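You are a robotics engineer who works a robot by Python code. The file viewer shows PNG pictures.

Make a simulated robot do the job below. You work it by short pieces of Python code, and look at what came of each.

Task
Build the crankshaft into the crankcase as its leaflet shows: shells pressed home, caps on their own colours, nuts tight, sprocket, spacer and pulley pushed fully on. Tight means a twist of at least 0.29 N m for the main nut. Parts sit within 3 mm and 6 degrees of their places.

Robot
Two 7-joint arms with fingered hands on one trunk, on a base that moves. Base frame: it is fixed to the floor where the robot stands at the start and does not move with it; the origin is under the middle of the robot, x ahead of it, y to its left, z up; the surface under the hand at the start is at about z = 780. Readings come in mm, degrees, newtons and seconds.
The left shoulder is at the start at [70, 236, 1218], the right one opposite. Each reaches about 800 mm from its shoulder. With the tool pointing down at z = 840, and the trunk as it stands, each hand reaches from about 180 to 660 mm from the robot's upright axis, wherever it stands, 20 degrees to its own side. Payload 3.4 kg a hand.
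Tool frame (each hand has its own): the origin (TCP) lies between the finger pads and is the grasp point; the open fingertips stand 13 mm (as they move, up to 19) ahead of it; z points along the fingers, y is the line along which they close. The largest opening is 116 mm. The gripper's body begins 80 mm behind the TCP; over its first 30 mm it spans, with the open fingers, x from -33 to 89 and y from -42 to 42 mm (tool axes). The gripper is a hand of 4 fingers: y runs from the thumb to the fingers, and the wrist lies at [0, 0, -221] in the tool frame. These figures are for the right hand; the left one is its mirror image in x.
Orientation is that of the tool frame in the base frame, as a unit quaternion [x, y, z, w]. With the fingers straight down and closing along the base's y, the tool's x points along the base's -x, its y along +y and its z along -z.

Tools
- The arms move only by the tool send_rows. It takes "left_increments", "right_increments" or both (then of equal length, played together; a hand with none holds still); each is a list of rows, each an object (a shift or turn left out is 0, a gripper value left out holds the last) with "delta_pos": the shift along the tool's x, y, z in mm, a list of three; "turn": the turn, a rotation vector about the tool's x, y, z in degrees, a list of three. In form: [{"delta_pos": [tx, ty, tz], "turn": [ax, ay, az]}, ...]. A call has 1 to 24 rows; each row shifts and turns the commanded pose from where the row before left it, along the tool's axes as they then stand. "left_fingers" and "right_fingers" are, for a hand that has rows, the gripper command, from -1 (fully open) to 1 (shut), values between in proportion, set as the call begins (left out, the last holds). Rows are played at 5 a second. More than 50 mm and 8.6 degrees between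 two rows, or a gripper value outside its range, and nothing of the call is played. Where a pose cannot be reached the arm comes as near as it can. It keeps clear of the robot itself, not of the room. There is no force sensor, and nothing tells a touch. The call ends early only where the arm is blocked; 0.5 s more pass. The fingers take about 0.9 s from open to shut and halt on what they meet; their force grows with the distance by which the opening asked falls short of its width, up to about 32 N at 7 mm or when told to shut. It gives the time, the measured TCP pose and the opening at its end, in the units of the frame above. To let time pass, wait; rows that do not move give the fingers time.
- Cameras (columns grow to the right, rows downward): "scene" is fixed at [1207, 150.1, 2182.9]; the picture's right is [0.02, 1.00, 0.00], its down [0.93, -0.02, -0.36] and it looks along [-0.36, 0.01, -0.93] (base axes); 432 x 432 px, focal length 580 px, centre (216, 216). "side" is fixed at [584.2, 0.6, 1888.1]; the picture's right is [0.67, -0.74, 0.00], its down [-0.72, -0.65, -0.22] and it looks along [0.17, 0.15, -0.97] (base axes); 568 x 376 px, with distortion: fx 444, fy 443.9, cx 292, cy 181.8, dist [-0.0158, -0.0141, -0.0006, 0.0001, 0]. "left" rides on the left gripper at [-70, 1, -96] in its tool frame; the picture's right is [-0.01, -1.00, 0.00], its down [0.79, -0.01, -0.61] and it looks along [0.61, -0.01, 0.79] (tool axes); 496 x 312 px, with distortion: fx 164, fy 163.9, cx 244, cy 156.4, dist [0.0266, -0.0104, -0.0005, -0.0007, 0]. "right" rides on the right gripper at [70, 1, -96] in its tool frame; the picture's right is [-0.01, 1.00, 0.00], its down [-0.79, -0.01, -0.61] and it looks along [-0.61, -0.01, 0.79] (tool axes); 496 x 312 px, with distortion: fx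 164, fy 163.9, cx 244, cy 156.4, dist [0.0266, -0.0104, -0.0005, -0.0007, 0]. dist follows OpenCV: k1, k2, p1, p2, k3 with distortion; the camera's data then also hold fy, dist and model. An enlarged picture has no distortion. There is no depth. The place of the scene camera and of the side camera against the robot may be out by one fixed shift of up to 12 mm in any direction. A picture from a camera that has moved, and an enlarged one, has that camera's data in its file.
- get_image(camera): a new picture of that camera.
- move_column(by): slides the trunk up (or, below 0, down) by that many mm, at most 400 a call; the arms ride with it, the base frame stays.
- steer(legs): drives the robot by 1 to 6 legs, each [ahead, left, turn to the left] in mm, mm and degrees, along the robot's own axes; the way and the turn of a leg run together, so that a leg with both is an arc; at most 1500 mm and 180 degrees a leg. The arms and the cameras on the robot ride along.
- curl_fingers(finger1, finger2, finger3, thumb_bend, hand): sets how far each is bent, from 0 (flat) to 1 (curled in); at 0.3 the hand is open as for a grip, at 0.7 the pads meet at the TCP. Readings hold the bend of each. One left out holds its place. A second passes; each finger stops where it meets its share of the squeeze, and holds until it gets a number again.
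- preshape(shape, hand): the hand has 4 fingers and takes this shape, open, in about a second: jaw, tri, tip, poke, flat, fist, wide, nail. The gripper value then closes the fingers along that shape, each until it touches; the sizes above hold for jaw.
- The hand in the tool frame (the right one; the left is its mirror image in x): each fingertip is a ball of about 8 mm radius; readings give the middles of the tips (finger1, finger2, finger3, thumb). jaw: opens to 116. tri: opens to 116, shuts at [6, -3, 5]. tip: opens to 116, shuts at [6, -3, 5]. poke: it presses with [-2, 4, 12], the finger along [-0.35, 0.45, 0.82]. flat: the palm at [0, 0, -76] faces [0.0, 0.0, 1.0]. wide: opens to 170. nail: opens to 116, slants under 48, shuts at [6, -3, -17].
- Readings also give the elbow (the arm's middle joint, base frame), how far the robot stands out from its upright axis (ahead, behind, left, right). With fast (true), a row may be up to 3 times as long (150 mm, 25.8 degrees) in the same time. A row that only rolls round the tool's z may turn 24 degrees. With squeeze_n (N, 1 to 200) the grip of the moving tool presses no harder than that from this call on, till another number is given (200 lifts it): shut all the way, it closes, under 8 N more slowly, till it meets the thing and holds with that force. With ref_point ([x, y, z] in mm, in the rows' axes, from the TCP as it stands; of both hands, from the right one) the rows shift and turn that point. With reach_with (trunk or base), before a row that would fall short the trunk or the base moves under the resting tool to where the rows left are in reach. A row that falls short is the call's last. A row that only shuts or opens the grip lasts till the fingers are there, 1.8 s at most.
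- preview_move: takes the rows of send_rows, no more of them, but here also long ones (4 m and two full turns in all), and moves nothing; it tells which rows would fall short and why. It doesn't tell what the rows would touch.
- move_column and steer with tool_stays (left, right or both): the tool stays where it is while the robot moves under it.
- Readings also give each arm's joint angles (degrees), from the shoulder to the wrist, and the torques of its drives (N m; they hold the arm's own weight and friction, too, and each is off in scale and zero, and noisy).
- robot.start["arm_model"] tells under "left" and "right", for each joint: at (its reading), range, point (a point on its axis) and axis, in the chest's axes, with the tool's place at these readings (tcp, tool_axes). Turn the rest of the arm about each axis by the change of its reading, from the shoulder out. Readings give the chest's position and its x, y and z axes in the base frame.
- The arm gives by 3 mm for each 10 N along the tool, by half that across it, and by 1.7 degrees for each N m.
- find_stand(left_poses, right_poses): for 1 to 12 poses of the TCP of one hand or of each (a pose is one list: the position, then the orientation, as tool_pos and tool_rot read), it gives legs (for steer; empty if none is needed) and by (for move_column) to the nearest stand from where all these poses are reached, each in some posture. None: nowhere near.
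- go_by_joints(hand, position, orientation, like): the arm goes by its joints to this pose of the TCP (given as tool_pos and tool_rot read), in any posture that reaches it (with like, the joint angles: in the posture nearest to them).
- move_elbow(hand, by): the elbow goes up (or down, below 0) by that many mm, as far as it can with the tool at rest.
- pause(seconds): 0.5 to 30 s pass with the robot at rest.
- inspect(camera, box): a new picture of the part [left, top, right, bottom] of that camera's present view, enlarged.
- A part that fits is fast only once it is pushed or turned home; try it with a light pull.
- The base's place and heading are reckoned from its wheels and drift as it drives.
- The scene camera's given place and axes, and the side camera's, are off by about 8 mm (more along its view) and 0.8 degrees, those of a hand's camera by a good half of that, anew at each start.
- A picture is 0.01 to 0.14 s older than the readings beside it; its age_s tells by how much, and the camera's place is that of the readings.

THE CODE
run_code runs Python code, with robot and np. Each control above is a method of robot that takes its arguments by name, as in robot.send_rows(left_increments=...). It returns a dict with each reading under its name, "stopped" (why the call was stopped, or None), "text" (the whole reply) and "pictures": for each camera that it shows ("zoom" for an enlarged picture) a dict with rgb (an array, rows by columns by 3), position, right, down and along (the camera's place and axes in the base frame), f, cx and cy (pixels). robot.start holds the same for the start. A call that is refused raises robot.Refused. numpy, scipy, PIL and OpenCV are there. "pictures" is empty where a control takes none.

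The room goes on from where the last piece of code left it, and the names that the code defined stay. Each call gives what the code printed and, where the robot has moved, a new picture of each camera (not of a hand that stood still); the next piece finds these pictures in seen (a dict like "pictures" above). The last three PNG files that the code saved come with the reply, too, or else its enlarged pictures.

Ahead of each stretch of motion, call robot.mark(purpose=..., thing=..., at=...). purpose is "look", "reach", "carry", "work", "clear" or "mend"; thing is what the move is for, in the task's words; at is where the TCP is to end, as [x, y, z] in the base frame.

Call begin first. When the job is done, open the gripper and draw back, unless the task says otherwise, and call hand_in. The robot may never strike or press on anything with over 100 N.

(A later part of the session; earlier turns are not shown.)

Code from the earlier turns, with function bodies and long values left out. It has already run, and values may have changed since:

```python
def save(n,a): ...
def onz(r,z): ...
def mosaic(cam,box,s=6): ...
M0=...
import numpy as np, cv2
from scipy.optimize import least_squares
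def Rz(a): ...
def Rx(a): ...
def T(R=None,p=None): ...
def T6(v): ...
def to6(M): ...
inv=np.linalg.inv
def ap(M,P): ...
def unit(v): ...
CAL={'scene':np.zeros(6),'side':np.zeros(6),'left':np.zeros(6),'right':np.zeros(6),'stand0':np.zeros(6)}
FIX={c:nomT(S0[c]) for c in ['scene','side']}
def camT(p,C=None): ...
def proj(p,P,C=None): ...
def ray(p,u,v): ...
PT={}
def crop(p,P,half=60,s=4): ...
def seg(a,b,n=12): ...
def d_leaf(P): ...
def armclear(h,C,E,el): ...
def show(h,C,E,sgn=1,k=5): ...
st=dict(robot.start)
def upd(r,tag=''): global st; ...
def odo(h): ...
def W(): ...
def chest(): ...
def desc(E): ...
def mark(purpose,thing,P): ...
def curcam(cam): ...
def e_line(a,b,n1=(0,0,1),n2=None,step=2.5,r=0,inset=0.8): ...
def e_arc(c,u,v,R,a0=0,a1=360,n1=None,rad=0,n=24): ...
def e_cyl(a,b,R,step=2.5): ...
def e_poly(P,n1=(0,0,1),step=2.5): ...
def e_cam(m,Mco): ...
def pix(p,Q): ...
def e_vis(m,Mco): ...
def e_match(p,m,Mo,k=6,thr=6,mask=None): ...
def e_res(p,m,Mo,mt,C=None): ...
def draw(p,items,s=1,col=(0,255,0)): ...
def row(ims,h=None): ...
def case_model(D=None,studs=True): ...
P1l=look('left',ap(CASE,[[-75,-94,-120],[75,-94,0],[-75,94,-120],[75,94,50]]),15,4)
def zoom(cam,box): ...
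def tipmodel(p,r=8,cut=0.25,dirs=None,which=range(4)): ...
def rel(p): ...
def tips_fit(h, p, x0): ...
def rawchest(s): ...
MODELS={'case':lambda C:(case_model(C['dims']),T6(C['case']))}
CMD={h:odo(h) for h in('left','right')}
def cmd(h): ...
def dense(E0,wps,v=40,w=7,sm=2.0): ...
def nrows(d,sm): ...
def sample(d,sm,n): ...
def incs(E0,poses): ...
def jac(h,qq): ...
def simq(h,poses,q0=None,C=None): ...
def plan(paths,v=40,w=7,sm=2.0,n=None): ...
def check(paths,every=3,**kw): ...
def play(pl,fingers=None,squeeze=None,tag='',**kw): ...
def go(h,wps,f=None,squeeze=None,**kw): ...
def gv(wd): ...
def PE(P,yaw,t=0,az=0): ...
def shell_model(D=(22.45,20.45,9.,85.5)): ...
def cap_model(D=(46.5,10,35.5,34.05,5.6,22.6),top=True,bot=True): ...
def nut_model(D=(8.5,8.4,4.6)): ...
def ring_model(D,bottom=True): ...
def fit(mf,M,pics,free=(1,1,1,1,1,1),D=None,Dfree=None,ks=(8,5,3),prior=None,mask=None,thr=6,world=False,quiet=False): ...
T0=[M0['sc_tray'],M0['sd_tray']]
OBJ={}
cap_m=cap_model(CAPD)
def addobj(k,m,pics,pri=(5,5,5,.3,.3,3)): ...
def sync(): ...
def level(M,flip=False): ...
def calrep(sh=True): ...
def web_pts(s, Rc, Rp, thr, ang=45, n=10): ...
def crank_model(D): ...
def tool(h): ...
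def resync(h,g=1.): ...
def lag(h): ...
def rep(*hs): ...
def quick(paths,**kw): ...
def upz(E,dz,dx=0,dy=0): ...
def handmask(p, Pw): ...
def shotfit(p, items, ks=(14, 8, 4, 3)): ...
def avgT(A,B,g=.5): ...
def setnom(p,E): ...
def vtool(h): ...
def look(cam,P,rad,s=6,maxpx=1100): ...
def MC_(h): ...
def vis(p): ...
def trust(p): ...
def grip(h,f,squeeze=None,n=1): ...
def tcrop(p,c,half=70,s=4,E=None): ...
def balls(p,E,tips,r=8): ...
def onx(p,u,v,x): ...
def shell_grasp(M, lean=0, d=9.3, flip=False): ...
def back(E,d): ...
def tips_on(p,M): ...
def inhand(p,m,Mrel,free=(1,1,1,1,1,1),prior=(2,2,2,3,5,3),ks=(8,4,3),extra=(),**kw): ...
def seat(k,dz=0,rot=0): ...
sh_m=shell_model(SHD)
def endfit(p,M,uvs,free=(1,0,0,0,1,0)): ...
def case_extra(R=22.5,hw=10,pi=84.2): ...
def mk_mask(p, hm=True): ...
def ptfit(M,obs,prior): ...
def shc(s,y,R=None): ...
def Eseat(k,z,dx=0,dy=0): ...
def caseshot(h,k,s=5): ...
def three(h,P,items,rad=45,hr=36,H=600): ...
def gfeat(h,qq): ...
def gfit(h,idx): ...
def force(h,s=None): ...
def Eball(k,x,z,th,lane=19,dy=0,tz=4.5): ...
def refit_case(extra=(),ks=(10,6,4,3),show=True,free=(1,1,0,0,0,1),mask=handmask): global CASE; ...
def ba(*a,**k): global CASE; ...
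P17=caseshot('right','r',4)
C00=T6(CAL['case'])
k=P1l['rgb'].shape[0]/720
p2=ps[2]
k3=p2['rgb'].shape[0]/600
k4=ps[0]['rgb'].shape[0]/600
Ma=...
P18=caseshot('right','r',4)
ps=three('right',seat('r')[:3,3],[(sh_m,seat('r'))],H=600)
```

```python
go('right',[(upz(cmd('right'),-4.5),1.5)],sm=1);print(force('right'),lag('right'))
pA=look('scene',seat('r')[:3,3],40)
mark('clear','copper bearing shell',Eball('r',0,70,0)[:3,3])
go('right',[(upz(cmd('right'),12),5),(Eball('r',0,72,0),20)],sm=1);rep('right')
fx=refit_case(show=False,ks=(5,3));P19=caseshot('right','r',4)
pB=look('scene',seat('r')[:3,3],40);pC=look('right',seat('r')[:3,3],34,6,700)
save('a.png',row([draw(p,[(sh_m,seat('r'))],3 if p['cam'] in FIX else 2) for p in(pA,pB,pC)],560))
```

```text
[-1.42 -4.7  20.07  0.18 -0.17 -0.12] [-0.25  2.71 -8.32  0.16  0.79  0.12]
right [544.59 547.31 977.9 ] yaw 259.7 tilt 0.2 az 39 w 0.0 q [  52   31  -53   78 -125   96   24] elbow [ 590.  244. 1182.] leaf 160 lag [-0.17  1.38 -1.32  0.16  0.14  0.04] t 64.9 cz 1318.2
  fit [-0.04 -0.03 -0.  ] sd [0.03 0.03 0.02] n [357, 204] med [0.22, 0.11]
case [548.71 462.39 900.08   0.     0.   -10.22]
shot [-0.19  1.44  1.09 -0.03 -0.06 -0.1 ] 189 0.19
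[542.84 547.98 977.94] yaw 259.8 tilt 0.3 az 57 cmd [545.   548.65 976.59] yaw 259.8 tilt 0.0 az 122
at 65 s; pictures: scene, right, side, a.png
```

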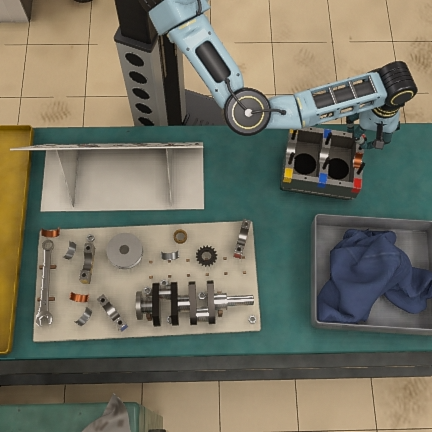

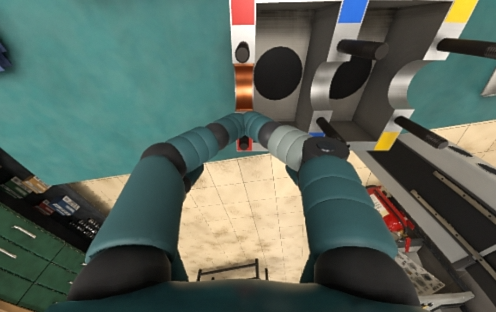

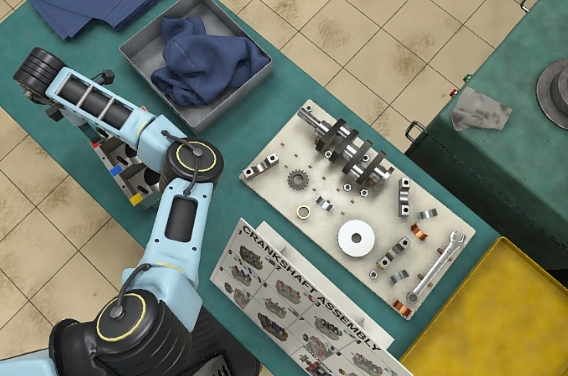

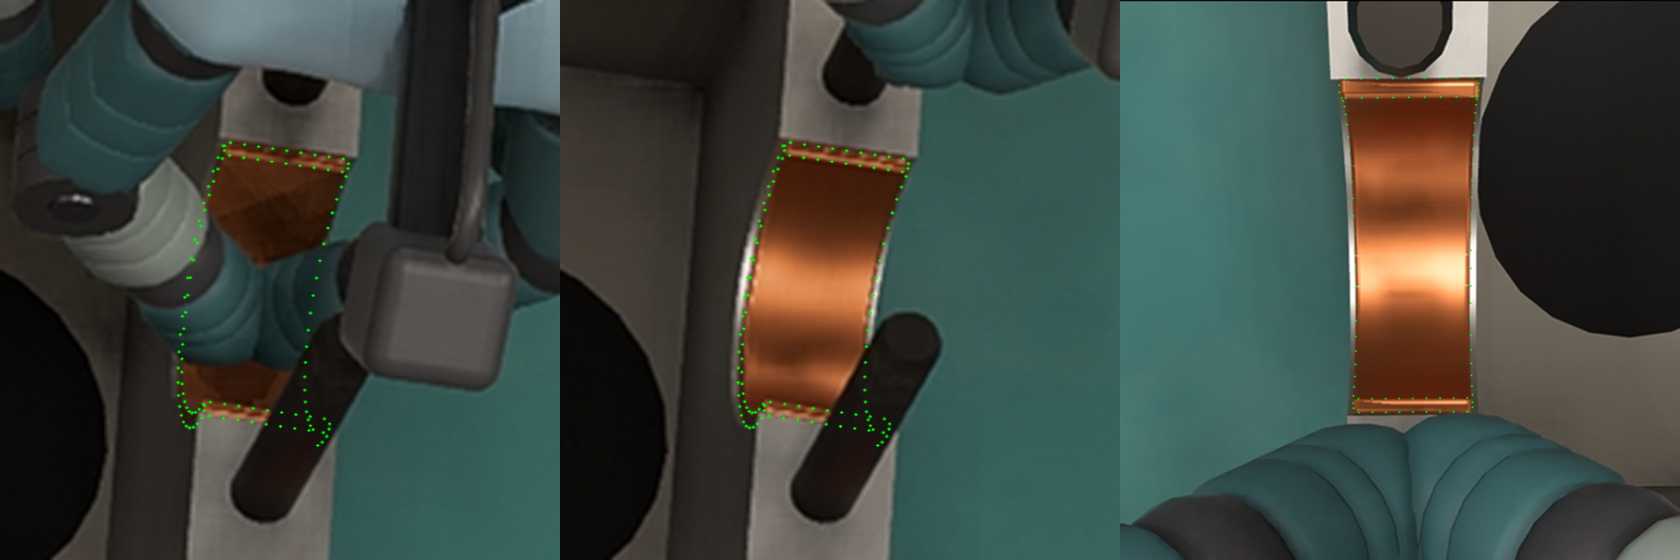

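```python
trust(P19)
for k in('cu1','cu2','g1','g2','g3'):
    M=level(OBJ[k]);M[2,3]=812.3;OBJ[k+'_']=fit(sh_m,M,T0,(1,1,0,0,1,1),ks=(4,3,2),prior=[2,2,1,1,2,2]);print(k,to6(OBJ[k+'_']))
S1=level(OBJ['cu1_']);G=shell_grasp(S1,8,10.3);print(desc(G));print(ap(inv(S1)@G,[[19,0,5],[-19,0,5]]))
path=[upz(cmd('right'),25),PE((700,400,1010),245),PE((820,80,1010),205),PE((770,-170,970),185,4,-90),(back(G,110),35),(back(G,32),25)]
pl=quick({'right':path},v=45)
for x in simq('right',pl['right']+[G])[-12:]: print(np.round(x[0]).astype(int),np.round(x[1]),round(x[2],1),round(x[3]))
```

```text
fit [-0.08 -0.1   0.37 -0.02] sd [0.09 0.07 0.97 0.31] n [73, 87] med [0.56, 0.41]
cu1 [ 703.51 -224.6   812.3    -0.3     0.28   93.19]
  fit [ 0.13  0.04 -0.02 -0.05] sd [0.06 0.06 0.67 0.21] n [109, 114] med [0.27, 0.44]
cu2 [ 870.59 -140.43  812.3     0.02   -0.02   82.4 ]
  fit [ 0.02 -0.34  0.52  0.33] sd [0.13 0.06 1.17 0.27] n [78, 89] med [0.42, 0.51]
g1 [ 755.26 -173.41  812.3     0.1     0.52  -20.99]
  fit [ 0.08 -0.02 -2.41  0.23] sd [0.09 0.07 1.1  0.28] n [71, 84] med [0.53, 0.39]
g2 [ 920.28 -129.68  812.3    -0.74   -2.33  -35.23]
  fit [ 0.05 -0.   -0.58  0.29] sd [0.07 0.06 1.54 0.22] n [105, 112] med [0.31, 0.64]
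g3 [768.47  75.38 812.3    0.47  -0.44  94.18]
[ 703.55 -225.33  807.05] yaw 183.2 tilt 8.0 az -87
[[-20.25  -0.    -7.56]
 [ 17.38  -0.   -12.84]]
right 27 rows; min leaf 81 max err 0.0 end [  88  136 -147   77  -81   35    5] [ 521. -152. 1301.] margin [ 82  11   0  38  40  15 143]
[ 32 127 -96  97 -50  39   1] [ 593.  -63. 1438.] 0.0 194
[  35  128 -104   95  -47   37   -3] [ 586.  -74. 1434.] 0.0 185
[  40  129 -111   91  -45   37   -7] [ 579.  -85. 1427.] 0.0 175
[  44  129 -118   88  -43   36  -10] [ 574.  -95. 1419.] 0.0 162
[  46  129 -124   89  -42   32  -11] [ 571. -101. 1413.] 0.0 140
[  47  128 -130   90  -43   26  -11] [ 571. -103. 1407.] 0.0 113
[  50  126 -136   90  -43   22  -11] [ 574. -106. 1395.] 0.0 95
[  56  123 -142   86  -42   20  -12] [ 579. -108. 1375.] 0.0 87
[  72  128 -147   82  -63   26    0] [ 555. -132. 1344.] 0.0 84
[  84  134 -147   78  -78   33    4] [ 528. -149. 1312.] 0.0 82
[  88  136 -147   77  -81   35    5] [ 521. -152. 1301.] 0.0 81
[ 102  142 -147   69  -92   41    2] [ 501. -152. 1252.] 0.0 60
at 65 s; pictures: none, as the robot has not moved
```

```python
for dz in(40,60,80,95):
    C=T(None,[0,0,dz])@chest();E0=upz(cmd('right'),dz)
    wp=[PE((700,400,1040),245),PE((820,80,1020),205),PE((770,-170,970),185,4,-90),(back(G,110),35),(back(G,32),25),(G,10)]
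    d=dense(E0,wp,45);s=simq('right',sample(d,2,nrows(d,2)),C=C)
    print(dz,[ (np.round(x[0]).astype(int).tolist(),np.round(x[1]).tolist(),round(x[2],1),round(x[3])) for x in s[-1:]],min(x[3] for x in s),max(x[2] for x in s))
```

```text
40 [([12, 71, -147, 58, 80, 34, -82], [638.0, 1.0, 1251.0], np.float64(0.0), 77)] 76.92110473153718 5.736144939101124e-05
60 [([8, 65, -146, 51, 82, 35, -78], [626.0, 1.0, 1248.0], np.float64(0.0), 77)] 76.92110473153718 6.63614806608652
80 [([3, 60, -146, 43, 83, 36, -72], [609.0, -3.0, 1245.0], np.float64(0.0), 77)] 76.92110473153718 0.0005158889639075257
95 [([-2, 55, -146, 34, 84, 37, -66], [591.0, -11.0, 1243.0], np.float64(0.0), 77)] 76.92110473153718 8.88083599816089e-11
at 65 s; pictures: none, as the robot has not moved
```

```python
dz=80;C=T(None,[0,0,dz])@chest();E0=upz(cmd('right'),dz)
wp=[PE((720,390,1000),243),PE((820,130,945),210),PE((810,-90,915),188,4,-90),(back(G,85)@T(None,[0,-18,0]),35),(back(G,32),20),(G,10)]
d=dense(E0,wp,45);ps_=sample(d,2,nrows(d,2));s=simq('right',ps_,C=C)
for E,x in list(zip(ps_,s))[::2]+[(ps_[-1],s[-1])]: print(np.round(E[:3,3]),np.round(x[0]).astype(int),np.round(x[1]),round(x[2],1),round(x[3]))
```

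```text
[ 551.  541. 1055.] [  52   32  -53   79 -125   96   24] [ 593.  239. 1260.] 0.0 227
[ 605.  493. 1038.] [  45   43  -49   85 -122   93   24] [ 622.  188. 1258.] 0.0 214
[ 668.  436. 1017.] [  37   54  -45   87 -118   87   22] [ 643.  134. 1268.] 0.0 223
[724. 374. 997.] [  28   64  -41   86 -112   79   21] [ 655.   85. 1288.] 0.0 231
[756. 296. 980.] [  14   78  -39   90 -103   66   25] [ 663.   36. 1331.] 0.0 206
[787. 216. 963.] [  2  90 -42  88 -88  50  25] [ 666.   16. 1380.] 0.0 191
[814. 135. 947.] [ -4  96 -52  82 -70  37  17] [ 665.   12. 1404.] 0.0 206
[816.  50. 934.] [ -5  99 -65  80 -49  28   5] [ 663.    8. 1415.] 0.0 207
[812. -36. 922.] [ -2  98 -82  74 -23  25 -13] [ 661.   -1. 1407.] 0.0 201
[ 795. -110.  911.] [  0  95 -96  69   4  24 -33] [ 658.   -8. 1391.] 0.0 182
[ 756. -164.  901.] [   0   92 -107   70   32   22  -56] [ 655.  -13. 1379.] 0.0 142
[ 722. -209.  885.] [  -5   86 -113   67   55   25  -74] [ 650.  -17. 1353.] 0.0 106
[ 708. -219.  851.] [  -8   78 -113   60   61   26  -77] [ 639.  -21. 1316.] 0.0 87
[ 703. -223.  826.] [  -9   71 -114   52   62   27  -73] [ 625.  -23. 1287.] 0.0 79
[ 704. -225.  809.] [ -10   66 -115   44   61   29  -69] [ 612.  -25. 1266.] 0.0 77
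[ 704. -225.  807.] [ -10   65 -116   43   60   29  -68] [ 610.  -25. 1263.] 0.0 77
at 65 s; pictures: none, as the robot has not moved
```

```python
def column(dz):
    z0=st['chest position'][2];upd(robot.move_column(by=dz),'col')
    for h in CMD: CMD[h]=avgT(T(None,[0,0,dz])@CMD[h],odo(h),.4)
mark('reach','copper bearing shell',G[:3,3])
column(80)
pl=quick({'right':wp[:3]+[(back(G,85)@T(None,[0,-18,0]),35),(back(G,45),20)]},v=45)
play(pl,{'right':gv(24)},3);rep('right');print(st['right_fingertips'])
P20=look('right',[(690,-250,800),(745,-250,800),(790,-120,825),(690,-120,800)],25,5,1300)
save('a.png',draw(P20,[(sh_m,OBJ['cu1_']),(sh_m,OBJ['g1_']),(cap_m,OBJ['ycap'])]))
```

```text
right 26 rows; min leaf 83 max err 0.0 end [  -8   78 -113   62   63   25  -79] [ 640.  -21. 1318.] margin [58 47 34 54 39 18 93]
right [ 703.39 -218.97  849.65] yaw 183.2 tilt 7.7 az -88 w 24.4 q [ -11   78 -109   61   62   26  -78] elbow [ 638.  -24. 1317.] leaf 83 lag [-0.37 -0.2   1.93 -0.12 -0.25 -0.03] t 73.9 cz 1397.4
[[18.6, 20.8, 4.7], [-19.0, 20.2, 4.7], [-18.5, -20.0, 4.4], [18.8, -19.9, 4.7]]
at 74 s; pictures: scene, right, left, side, a.png
```

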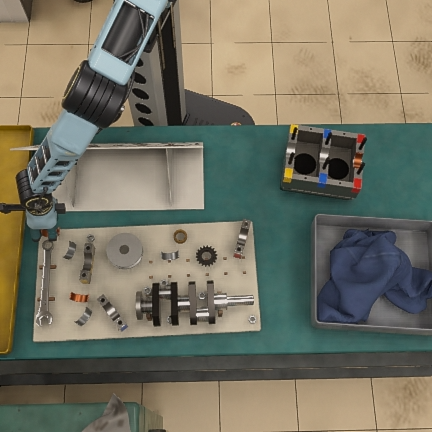

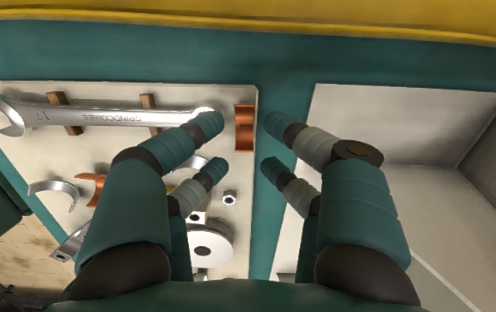

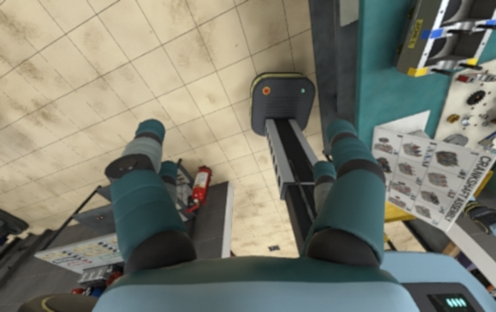

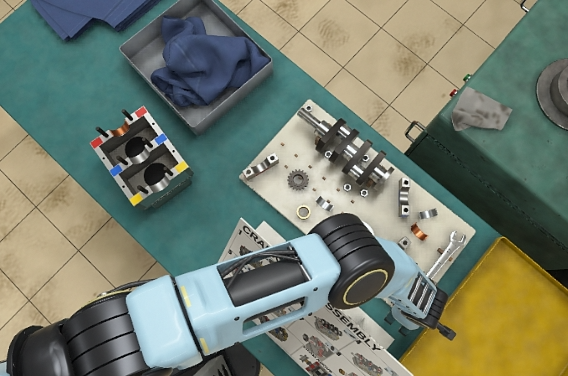

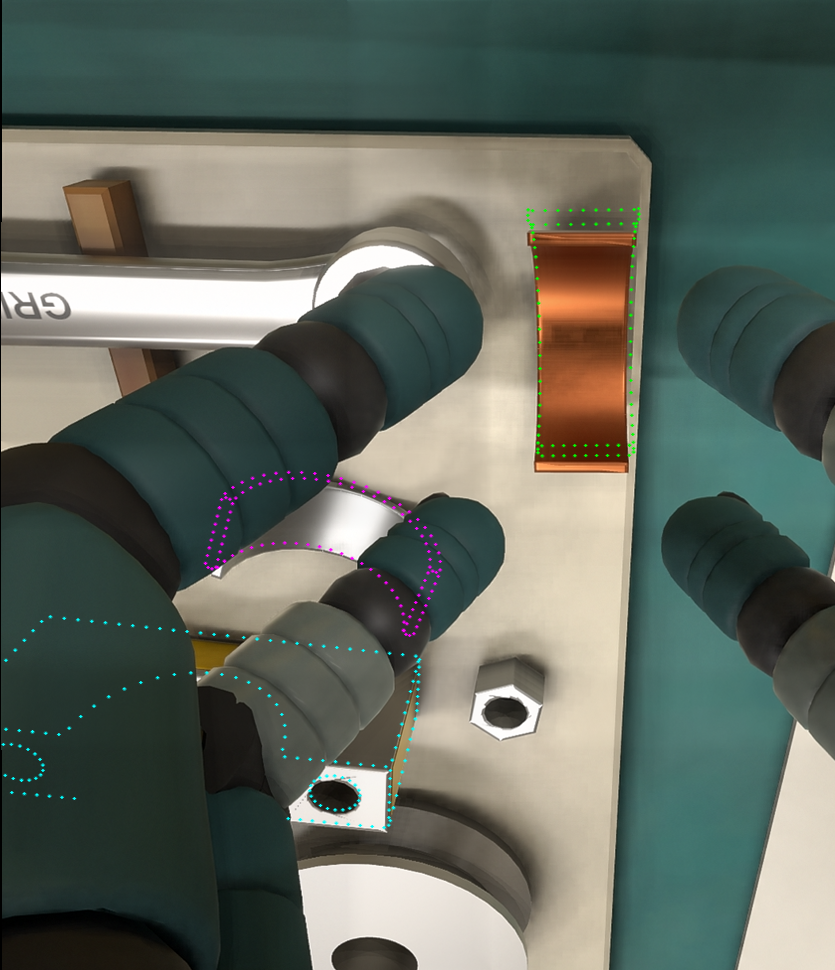

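```python
def shot_pts(p,obs):
    CAL.setdefault(p['shot'],np.zeros(6))
    def f(y): return np.concatenate([proj(p,X,{**CAL,p['shot']:y})-[u,v] for X,u,v in obs]+[y/[4,4,4,.3,.3,.3]])
    s=least_squares(f,np.zeros(6));CAL[p['shot']]=s.x;print('pts',s.x,s.fun[:-6])
S1=OBJ['cu1_']
shot_pts(P20,[(ap(S1,shc(-1,-1)),529,239),(ap(S1,shc(-1,1)),635,239),(ap(S1,shc(1,-1)),535,467),(ap(S1,shc(1,1)),627,467),(PT['nut0'],505,712),(PT['ycn'],334,796)])
shotfit(P20,[(sh_m,S1),(sh_m,OBJ['g1_']),(cap_m,OBJ['ycap']),MODELS['pul'](CAL)],ks=(4,3))
print(desc(vis(P20)),'cmd',desc(cmd('right')));trust(P20)
S1=level(S1);G=shell_grasp(S1,8,10.3)
go('right',[(back(G,14),12),(G,5)],sm=1);rep('right')
P21=look('right',[(690,-250,800),(745,-250,800),(790,-120,825),(690,-120,800)],25,5,1300)
shot_pts(P21,[(ap(S1,shc(1,1)),*proj(P21,ap(S1,shc(1,1))))])
CAL[P21['shot']]=to6(inv(camT({**P21,'shot':None}))@cmd('right')@MC_('right'))
shotfit(P21,[(sh_m,S1),(sh_m,OBJ['g1_']),(cap_m,OBJ['ycap']),MODELS['pul'](CAL)],ks=(10,5,3))
print(desc(vis(P21)),'cmd',desc(cmd('right')));print(tips_on(P21,S1))
save('a.png',draw(crop(P21,S1[:3,3],190,2),[(sh_m,S1),balls(P21,vis(P21),P21['tips'])]))
```

```text
pts [ 0.77 -3.31 -3.59 -0.22 -0.03 -0.6 ] [-1.69  1.29  0.46  1.25  0.13 -2.14  1.69 -1.86  0.37  0.03 -0.8   1.17]
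shot [ 2.42 -1.99 -3.48  0.28 -0.56 -0.69] 210 0.84
[ 702.29 -222.97  851.43] yaw 183.5 tilt 8.1 az -81 cmd [ 703.2  -219.08  851.61] yaw 183.2 tilt 8.0 az -87
right [ 703.86 -221.96  806.51] yaw 182.7 tilt 7.8 az -94 w 24.2 q [ -11   66 -112   43   55   29  -65] elbow [ 611.  -27. 1265.] leaf 79 lag [-3.4  -0.5   0.07 -1.   -0.28  0.38] t 76.0 cz 1397.5
pts [0. 0. 0. 0. 0. 0.] [0. 0.]
shot [ 1.62 -2.09 -2.21  0.1  -0.59 -0.71] 143 0.67
[ 703.56 -225.06  807.32] yaw 183.0 tilt 7.8 az -88 cmd [ 703.55 -225.33  807.05] yaw 183.2 tilt 8.0 az -87
[[-19.47  20.84  -7.07  20.72]
 [ 17.78  20.13 -12.2   21.56]
 [ 17.2  -20.07 -11.89  20.91]
 [-18.44 -19.56  -6.78  19.65]]
at 76 s; pictures: scene, right, side, a.png
```

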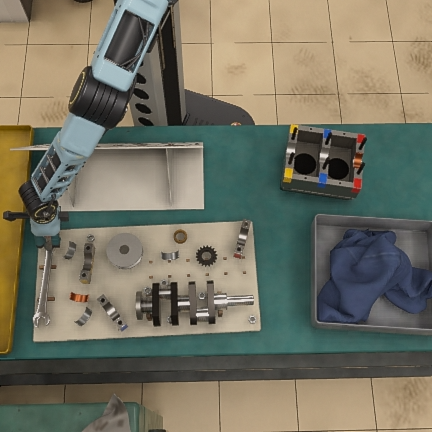

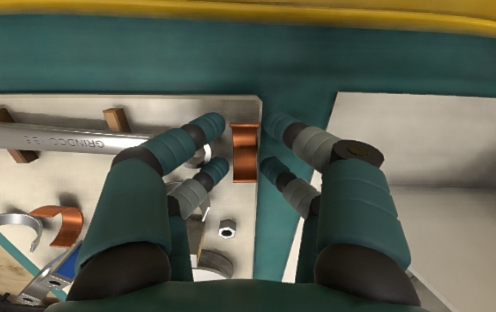

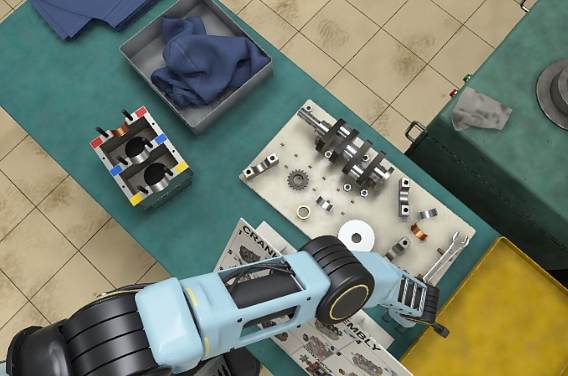

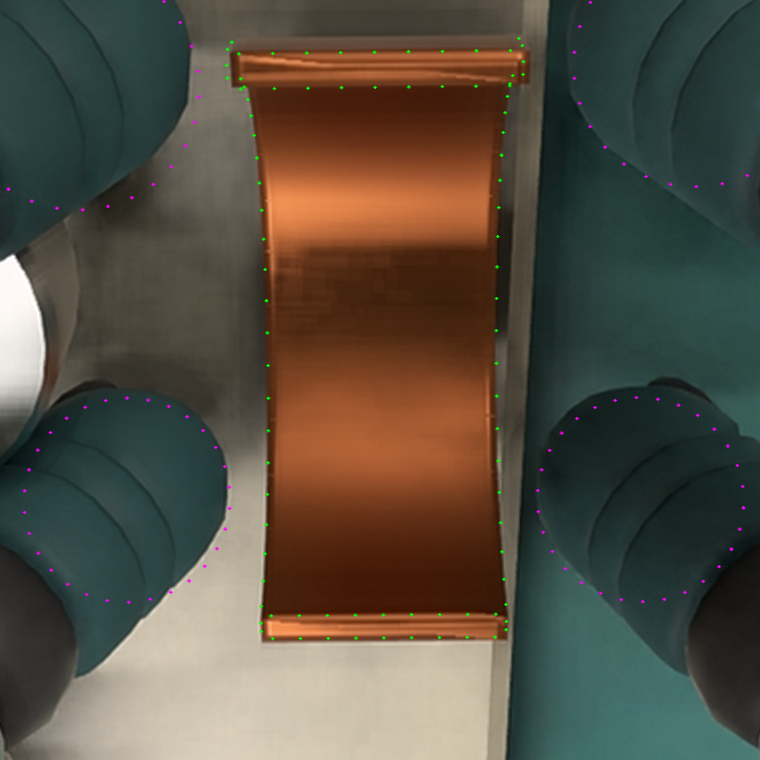

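```python
pn=mosaic('scene',[20,210,120,350]);pd=look('right',[(740,-231,800),(900,-231,800)],30,3,900)
a=M0['sc_tray']['rgb'][:,:600];b=pn['rgb']
save('a.png',row([a[:, :330],b[:, :330],pd['rgb']],700));print(force('right'))
```

```text
[-2.39 -0.44 -0.19  0.12  0.38 -0.04]
at 76 s; pictures: none, as the robot has not moved
```

View /workdir/runs/start0/a.png

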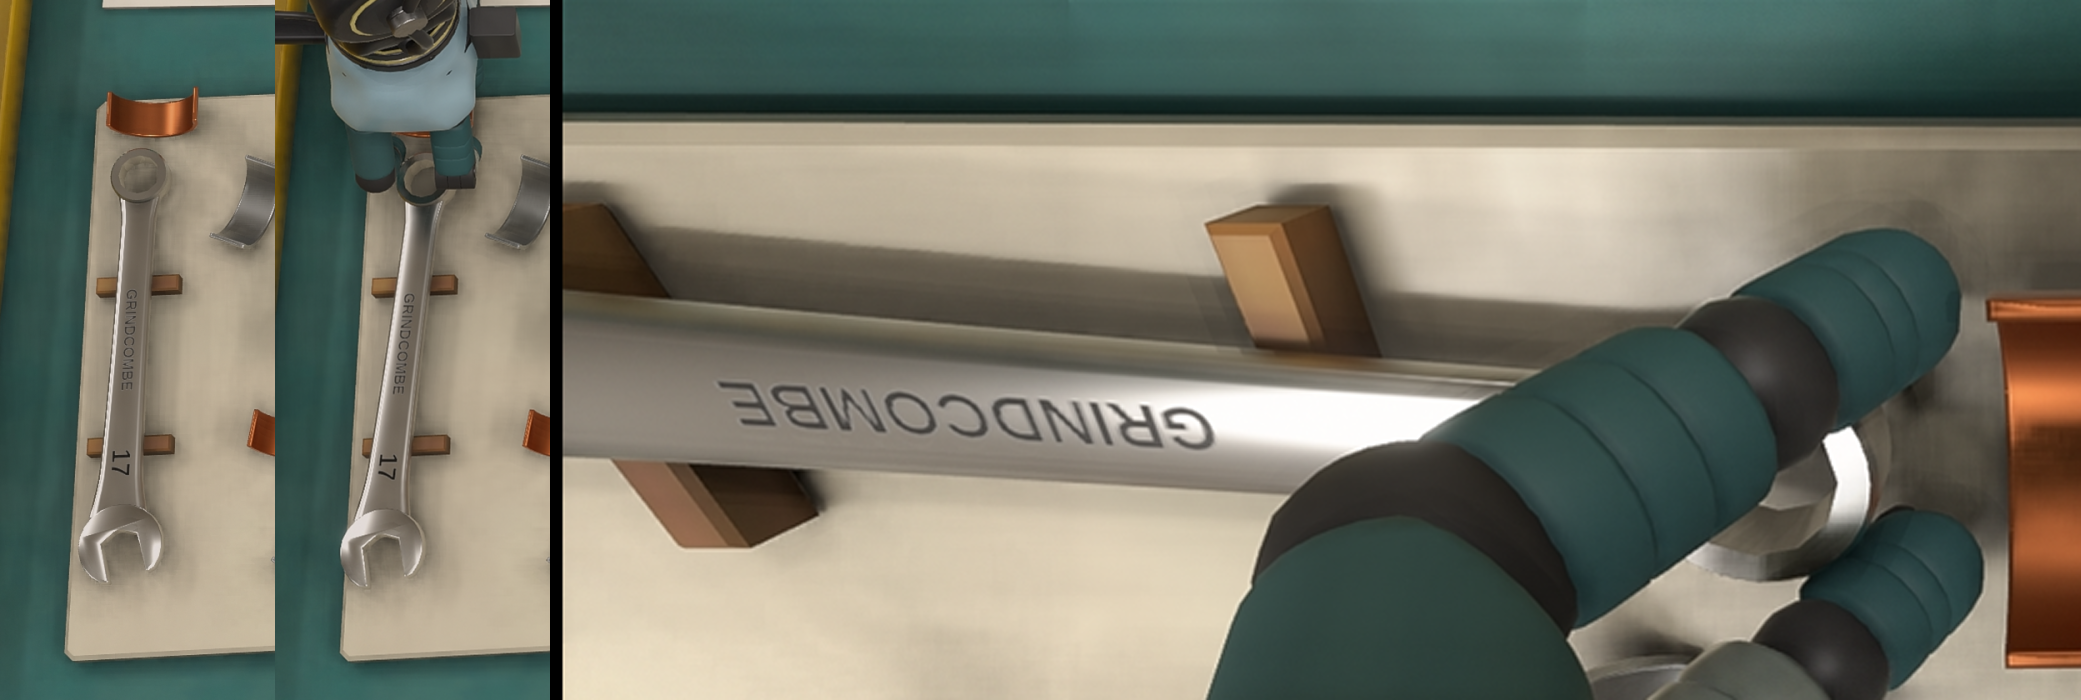

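```python
trust(P21);G=shell_grasp(S1,8,10.4)
go('right',[(G,1)],sm=0.5)
grip('right',1,2);print(st['right_fingertips'],st['right_grip_width'])
mark('carry','copper bearing shell',seat('b',10)[:3,3])
Hn=inv(G)@S1
go('right',[(back(G,12),6),(back(G,50),18)],sm=1);rep('right')
def held_shell(h,Hn,prior=(1,1,.8,1,3,2),ks=(8,4,3)):
    p=look(h,ap(tool(h)@Hn,[0,0,-8]),36,6,700);H=inhand(p,sh_m,Hn,prior=prior,ks=ks)
    t=ap(inv(H),[[19,0,5],[-19,0,5]]);print('change',to6(inv(Hn)@H),'tips',t[:,[0,2]].ravel(),'radial',np.hypot(t[:,0],t[:,2]))
    save('c.png',draw(p,[(sh_m,vis(p)@H)])[::1,::1]);return H
H1=held_shell('right',Hn)
```

```text
[[19.2, 16.3, 4.7], [-18.6, 14.7, 5.0], [-19.3, -16.7, 5.4], [18.2, -15.9, 5.2]] 14.6
right [ 703.96 -214.68  854.83] yaw 183.1 tilt 8.1 az -93 w 16.4 q [ -10   80 -108   63   58   24  -75] elbow [ 642.  -19. 1326.] leaf 85 lag [-3.86 -1.    1.11 -0.81  0.03  0.06] t 79.5 cz 1397.4
  fit [-0.26 -0.46  0.04 -0.43 -0.95 -1.33] sd [0.34 0.14 0.73 0.43 0.85 0.27] n [49] med [0.3]
change [-0.26 -0.46  0.04 -0.43 -0.95 -1.33] tips [-20.13  -7.36  17.39 -13.27] radial [21.44 21.88]
at 80 s; pictures: scene, right, side, c.png
```

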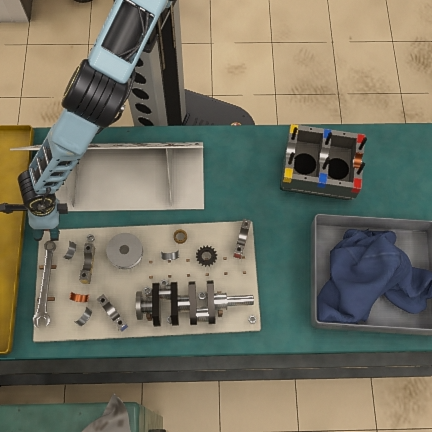

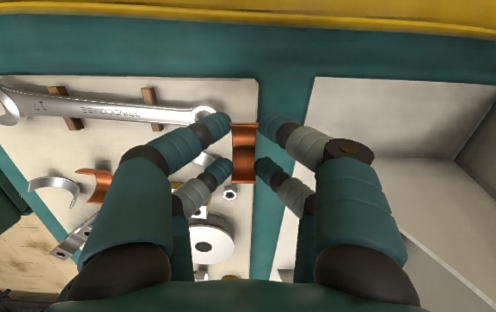

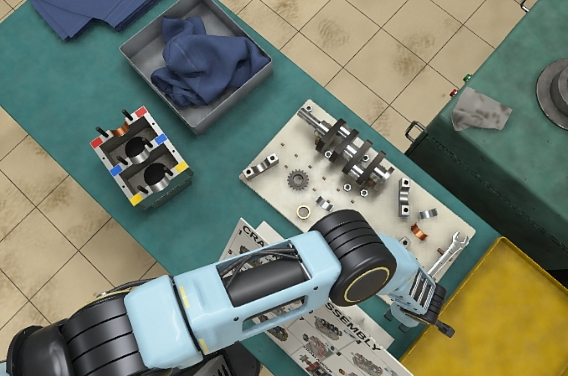

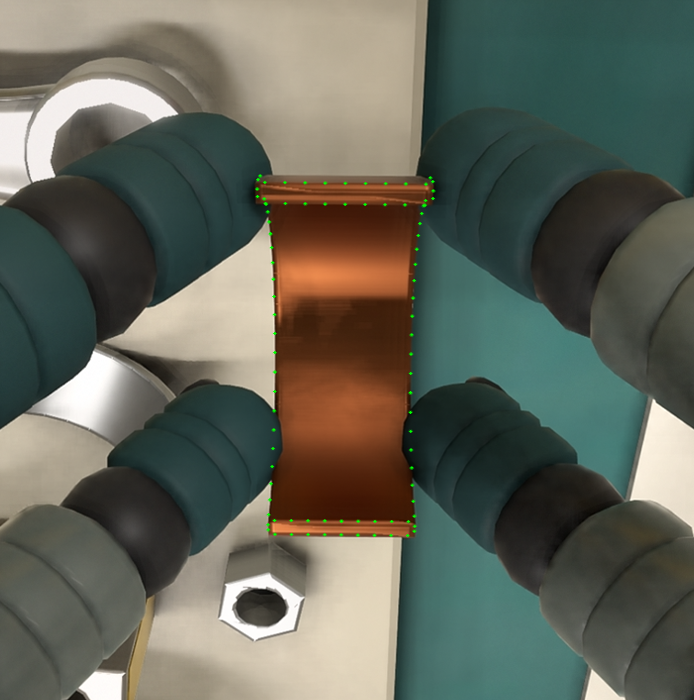

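```python
resync('right')
H1=H1@T(Rz(.8))
Etg=seat('b',0,180)@inv(H1);print(desc(Etg))
path=[upz(cmd('right'),45,25,25),PE((810,-60,930),190,6,-90),PE((810,140,965),212,6,-60),PE((680,380,1005),246,8,-20),(upz(Etg,100),35),(upz(Etg,76),15)]
pl=quick({'right':path},v=46,w=8)
play(pl);rep('right')
P22=caseshot('right','b',4);H2=held_shell('right',H1)
```

```text
[549.2  461.8  894.71] yaw 260.3 tilt 9.0 az -13
right 24 rows; min leaf 91 max err 59.3 end [-64 146  23 108 -88  38  50] [ 617.  247. 1477.] margin [ 2  1 39 36 76 74 98]
right [550.76 461.69 971.02] yaw 260.4 tilt 9.1 az -13 w 16.4 q [  33   37  -51   93 -140   94   28] elbow [ 593.  173. 1216.] leaf 170 lag [ 1.59 -0.16 -0.06 -0.05  0.11 -0.11] t 86.0 cz 1398.0
shot [-0.83  1.1   0.23  0.02 -0.02  0.  ] 192 0.19
[549.89 462.73 971.32] yaw 260.4 tilt 9.1 az -13 cmd [549.2  461.8  970.71] yaw 260.3 tilt 9.0 az -13
  fit [ 0.37  0.35 -0.96 -0.3  -0.86 -0.83] sd [0.19 0.11 0.42 0.38 0.49 0.23] n [57] med [0.29]
change [ 0.37  0.35 -0.96 -0.3  -0.86 -0.83] tips [-20.59  -6.08  16.84 -12.56] radial [21.47 21.  ]
at 86 s; pictures: scene, right, side, c.png
```

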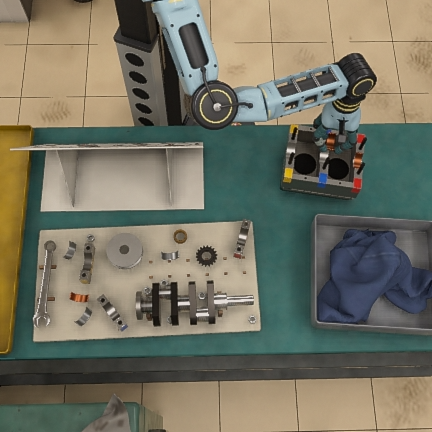

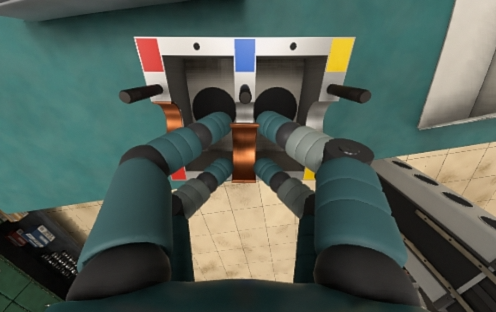

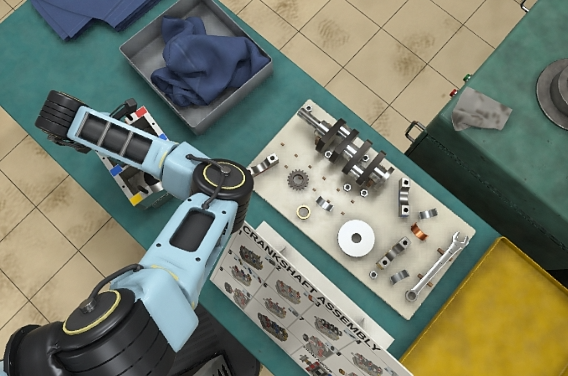

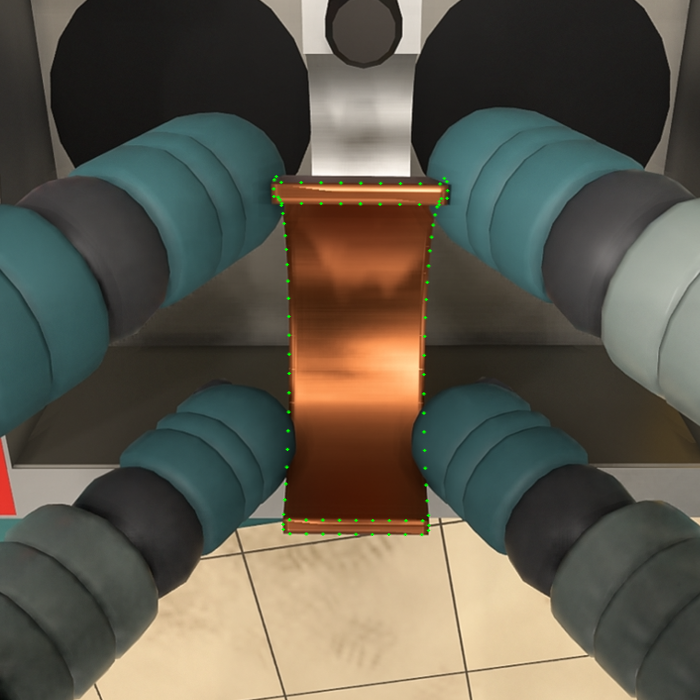

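```python
trust(P22)
Etg=seat('b',0,180)@inv(avgT(H1,H2,.6));print(desc(Etg))
go('right',[(upz(Etg,40),14),(upz(Etg,8.5),9)],sm=1)
grip('right',gv(33));rep('right')
P23=caseshot('right','b',4)
ps=three('right',seat('b')[:3,3],[(sh_m,seat('b'))],H=560)
```

```text
[549.5  461.95 895.3 ] yaw 260.8 tilt 9.5 az -13
right [548.71 459.56 903.67] yaw 260.9 tilt 9.6 az -12 w 33.2 q [  31   33  -55   82 -144   84   27] elbow [ 576.  176. 1199.] leaf 154 lag [-0.42  2.48  0.09  0.13  0.14 -0.08] t 89.1 cz 1398.0
shot [-0.35  0.49  0.11  0.   -0.01  0.03] 251 0.29
[548.3  460.01 903.79] yaw 260.9 tilt 9.6 az -12 cmd [549.5  461.95 903.8 ] yaw 260.8 tilt 9.5 az -13
at 89 s; pictures: scene, right, side, a.png
```

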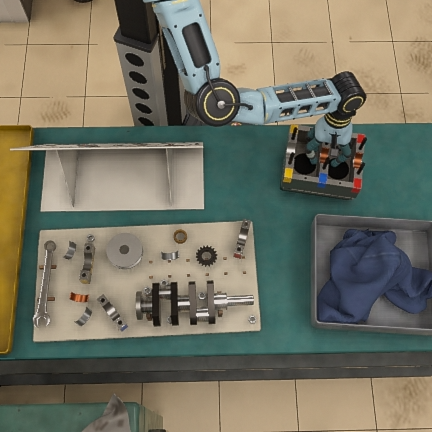

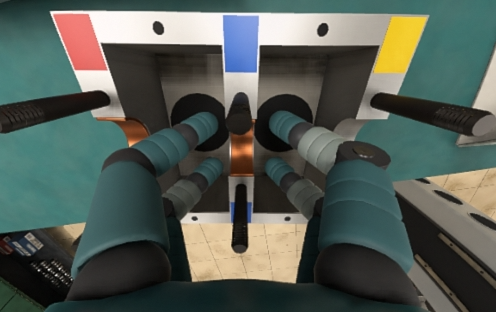

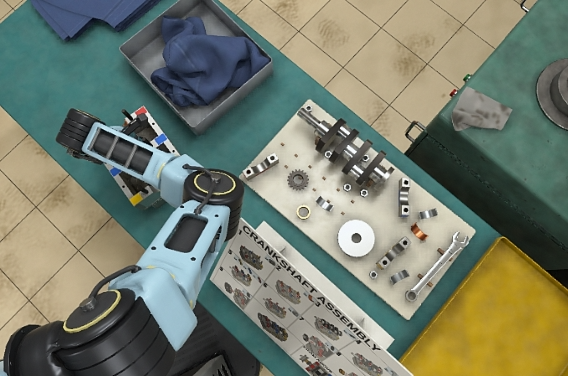

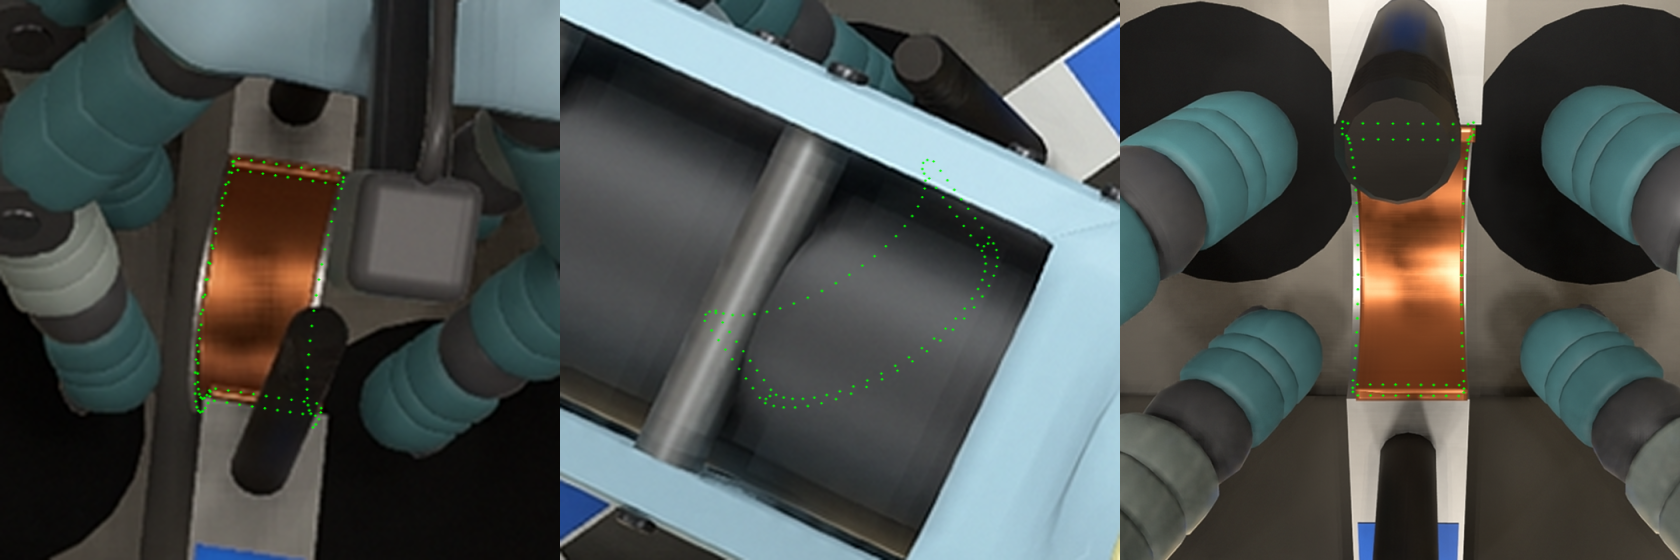

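```python
def press_lower(k,p):
    trust(p);mark('work','copper bearing shell',Eball(k,0,-11,0)[:3,3])
    go('right',[(Eball(k,0,0,0,tz=3.5),7,4)],sm=1)
    upd(robot.curl_fingers(finger1=.7,thumb_bend=.7,hand='right'))
    go('right',[(Eball(k,0,-8,0,tz=3.5),4),(Eball(k,0,-18,0,tz=3.5),2)],sm=1);print('force',force('right'),'lag',lag('right'),st['right_fingertips'])
    mark('clear','copper bearing shell',Eball(k,0,72,0)[:3,3])
    go('right',[(upz(cmd('right'),12),5),(Eball(k,0,72,0),20)],sm=1);rep('right')
    fx=refit_case(show=False,ks=(5,3));p=caseshot('right',k,4)
    pB=look('scene',seat(k)[:3,3],40);pC=look('right',seat(k)[:3,3],34,6,700)
    save('a.png',row([draw(q,[(sh_m,seat(k))],3 if q['cam'] in FIX else 2) for q in(pB,pC)],520));return p
P24=press_lower('b',P23)
```

```text
force [-0.83  0.08  0.72  0.08  0.25  0.04] lag [ 1.09 -0.2  -0.61 -0.2   0.12  0.14] [[19.0, 17.4, 4.2], [-19.3, 23.9, 5.2], [-19.2, -25.7, 4.7], [18.2, -17.0, 4.2]]
right [530.92 467.31 975.41] yaw 259.6 tilt 0.2 az -81 w 10.0 q [  32   38  -47   93 -132   91   26] elbow [ 594.  169. 1214.] leaf 168 lag [ 0.62 -1.68  1.17 -0.19  0.07  0.13] t 96.1 cz 1398.2
  fit [-0.02  0.01 -0.  ] sd [0.04 0.03 0.02] n [346, 172] med [0.24, 0.1]
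case [548.69 462.4  900.08   0.     0.   -10.22]
shot [-0.76  0.83 -0.07  0.04  0.05 -0.01] 304 0.22
[530.5  468.06 975.93] yaw 259.7 tilt 0.2 az -76 cmd [530.01 465.76 976.58] yaw 259.8 tilt 0.0 az 122
at 96 s; pictures: scene, right, side, a.png
```

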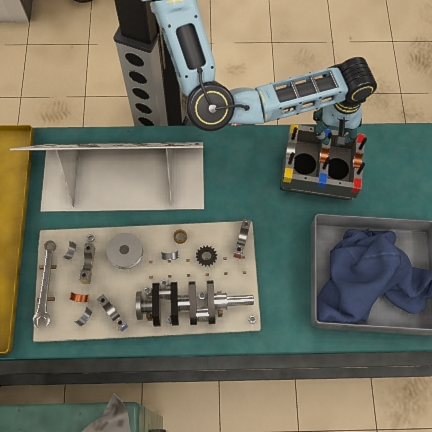

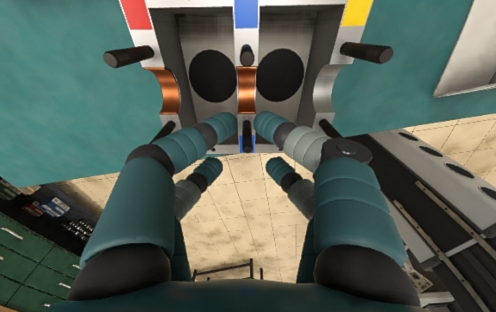

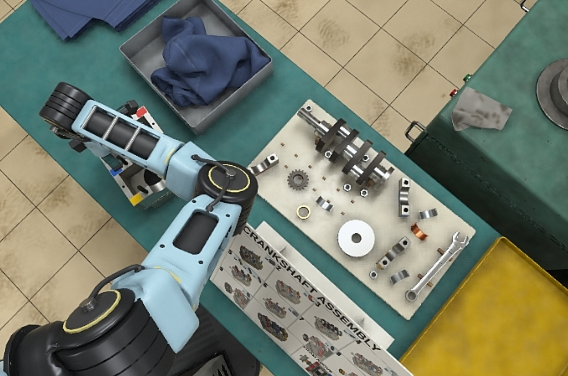

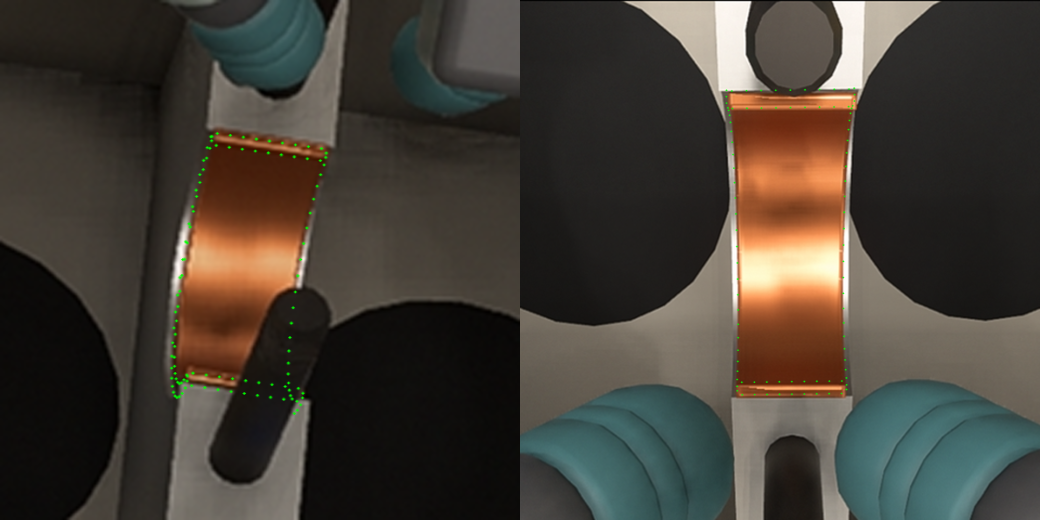

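```python
def finger_pts(wd,lanes=(19,-19),n=7):
    # spheres (x,y,z,r) along the four fingers in the jaw shape; wd may differ by lane
    out=[]
    for j,x in enumerate(lanes):
        yt=(wd[j] if np.ndim(wd) else wd)/2+8
        yd=np.interp(yt,[7,25,66],[20,34,64]);yp=np.interp(yt,[7,25,66],[40,46,54]);zp=np.interp(yt,[7,25,66],[-40,-42,-45])
        for s in(-1,1):
            K=np.array([[x,s*yt,5,8.3],[x,s*yd,-11.5,8.8],[x,s*yp,zp,11],[x,s*27,-85,11]])
            out+=[np.linspace(K[i],K[i+1],n) for i in range(3)]
            d=unit(K[0,:3]-K[1,:3]);nn=np.array([0,s*d[2],-s*d[1]]);nn*=np.sign(nn[1]*s)
            out.append(np.array([np.r_[K[0,:3]+6.5*d+5.5*nn+[dx,0,0],1.5] for dx in(-3.5,0,3.5)]))
    return np.vstack(out)
def sd_box(P,M,c,hs): q_=np.abs(ap(inv(M),P)-c)-hs;return np.linalg.norm(np.maximum(q_,0),axis=1)+np.minimum(q_.max(1),0)
def sd_cyl(P,M,R,z0,z1):
    Q=ap(inv(M),P);q_=np.c_[np.hypot(Q[:,0],Q[:,1])-R,np.abs(Q[:,2]-(z0+z1)/2)-(z1-z0)/2];return np.linalg.norm(np.maximum(q_,0),axis=1)+np.minimum(q_.max(1),0)
def sd_shell(P,M):
    Q=ap(inv(M),P);a=np.clip(np.arctan2(Q[:,0],-Q[:,2]),-1.527,1.527);C=np.c_[21.35*np.sin(a),np.clip(Q[:,1],-8,8),-21.35*np.cos(a)];return np.linalg.norm(Q-C,axis=1)-1.1
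NUT={'n0':PT['nut0'][:2],'n1':PT['nut1'][:2],'nF':PT['nutF'][:2]}
GONE={'cu1','cu3'}
def obstacles(P):
    d={'tray':P[:,2]-790}
    for k in('ycap','bcap','rcap'):
        if k not in GONE: d[k]=sd_box(P,OBJ[k],[0,0,18],[46,10,18])
    for k in('cu2','g1','g2','g3'):
        if k not in GONE: d[k]=sd_shell(P,OBJ[k+'_'])
    if 'pul' not in GONE: d['pul']=sd_cyl(P,OBJ['pul'],44,0,21)
    if 'spa' not in GONE: d['spa']=sd_cyl(P,OBJ['spa'],17,0,14.5)
    if 'spr' not in GONE: d['spr']=sd_cyl(P,T(None,[*PT['spr'][:2],790]),26.5,0,14)
    for k,c in NUT.items():
        if k not in GONE: d[k]=sd_cyl(P,T(None,[*c,790]),9.8,0,8.4)
    if 'crank' not in GONE: d['crank']=np.minimum(sd_cyl(P,OBJ['crank']@T(Rx(-90)),33,-108,-97.5),sd_box(P,OBJ['crank'],[0,0,0],[51,71,36]))
    d['spanner']=sd_box(P,T(Rz(-3),[830,-229,800]),[0,0,0],[103,15,6])
    return d
def clear(E,wd,skip=()):
    F=finger_pts(wd);P=ap(E,F[:,:3]);d={k:round(float((v-F[:,3]).min()),1) for k,v in obstacles(P).items() if k not in skip}
    return {k:v for k,v in sorted(d.items(),key=lambda x:x[1])[:3]}
S2=level(OBJ['cu2_'])
for lean in(-12,-8,-4,0,4,8):
    for dyaw in(0,-4):
        G=shell_grasp(S2@T(Rz(dyaw)),lean,10.4);print(lean,dyaw,desc(G),clear(G,23,['cu2']),clear(G,16,['cu2']),np.linalg.norm((G[:3,3]-221.5*G[:3,2])[:2]-[404,95]).round())
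```

```text
-12 0 [ 870.74 -139.32  807.02] yaw 172.4 tilt 12.0 az 82 {'g2': -7.0, 'ycap': -2.7, 'tray': -2.3} {'g2': -4.3, 'tray': -2.3, 'ycap': -0.9} 539.0
-12 -4 [ 870.82 -139.33  807.02] yaw 168.4 tilt 12.0 az 78 {'g2': -7.1, 'tray': -2.3, 'ycap': -1.1} {'g2': -4.8, 'tray': -2.3, 'ycap': 0.2} 536.0
-8 0 [ 870.69 -139.69  806.95] yaw 172.4 tilt 8.0 az 82 {'g2': -7.1, 'ycap': -2.9, 'tray': -1.0} {'g2': -5.1, 'ycap': -1.5, 'tray': -1.0} 533.0
-8 -4 [ 870.75 -139.69  806.95] yaw 168.4 tilt 8.0 az 78 {'g2': -7.2, 'ycap': -1.2, 'tray': -1.0} {'g2': -5.5, 'tray': -1.0, 'ycap': 0.1} 531.0
-4 0 [ 870.64 -140.06  806.91] yaw 172.4 tilt 4.0 az 82 {'g2': -8.1, 'ycap': -3.3, 'tray': 0.5} {'g2': -5.6, 'ycap': -1.9, 'tray': 0.4} 528.0
-4 -4 [ 870.67 -140.06  806.91] yaw 168.4 tilt 4.0 az 78 {'g2': -7.0, 'ycap': -1.1, 'tray': 0.5} {'g2': -6.0, 'ycap': 0.2, 'tray': 0.4} 527.0
0 0 [ 870.59 -140.43  806.9 ] yaw 172.4 tilt 0.0 az 82 {'g2': -8.4, 'ycap': -3.3, 'tray': 2.0} {'g2': -6.5, 'ycap': -1.9, 'tray': 1.9} 523.0
0 -4 [ 870.59 -140.43  806.9 ] yaw 168.4 tilt 0.0 az 78 {'g2': -6.8, 'ycap': -0.8, 'tray': 2.0} {'g2': -6.1, 'ycap': 0.5, 'tray': 1.9} 523.0
4 0 [ 870.55 -140.8   806.91] yaw 172.4 tilt 4.0 az -98 {'g2': -8.3, 'ycap': -3.0, 'tray': 0.5} {'g2': -7.3, 'ycap': -1.6, 'tray': 0.4} 518.0
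4 -4 [ 870.52 -140.8   806.91] yaw 168.4 tilt 4.0 az -102 {'g2': -6.8, 'ycap': -0.2, 'tray': 0.5} {'g2': -6.8, 'tray': 0.4, 'ycap': 1.0} 519.0
8 0 [ 870.5  -141.18  806.95] yaw 172.4 tilt 8.0 az -98 {'g2': -8.2, 'ycap': -2.3, 'tray': -1.0} {'g2': -7.5, 'tray': -1.0, 'ycap': -1.0} 514.0
8 -4 [ 870.44 -141.17  806.95] yaw 168.4 tilt 8.0 az -102 {'g2': -6.6, 'tray': -1.0, 'ycap': 0.5} {'g2': -6.9, 'tray': -1.0, 'ycap': 1.6} 516.0
at 96 s; pictures: none, as the robot has not moved
```

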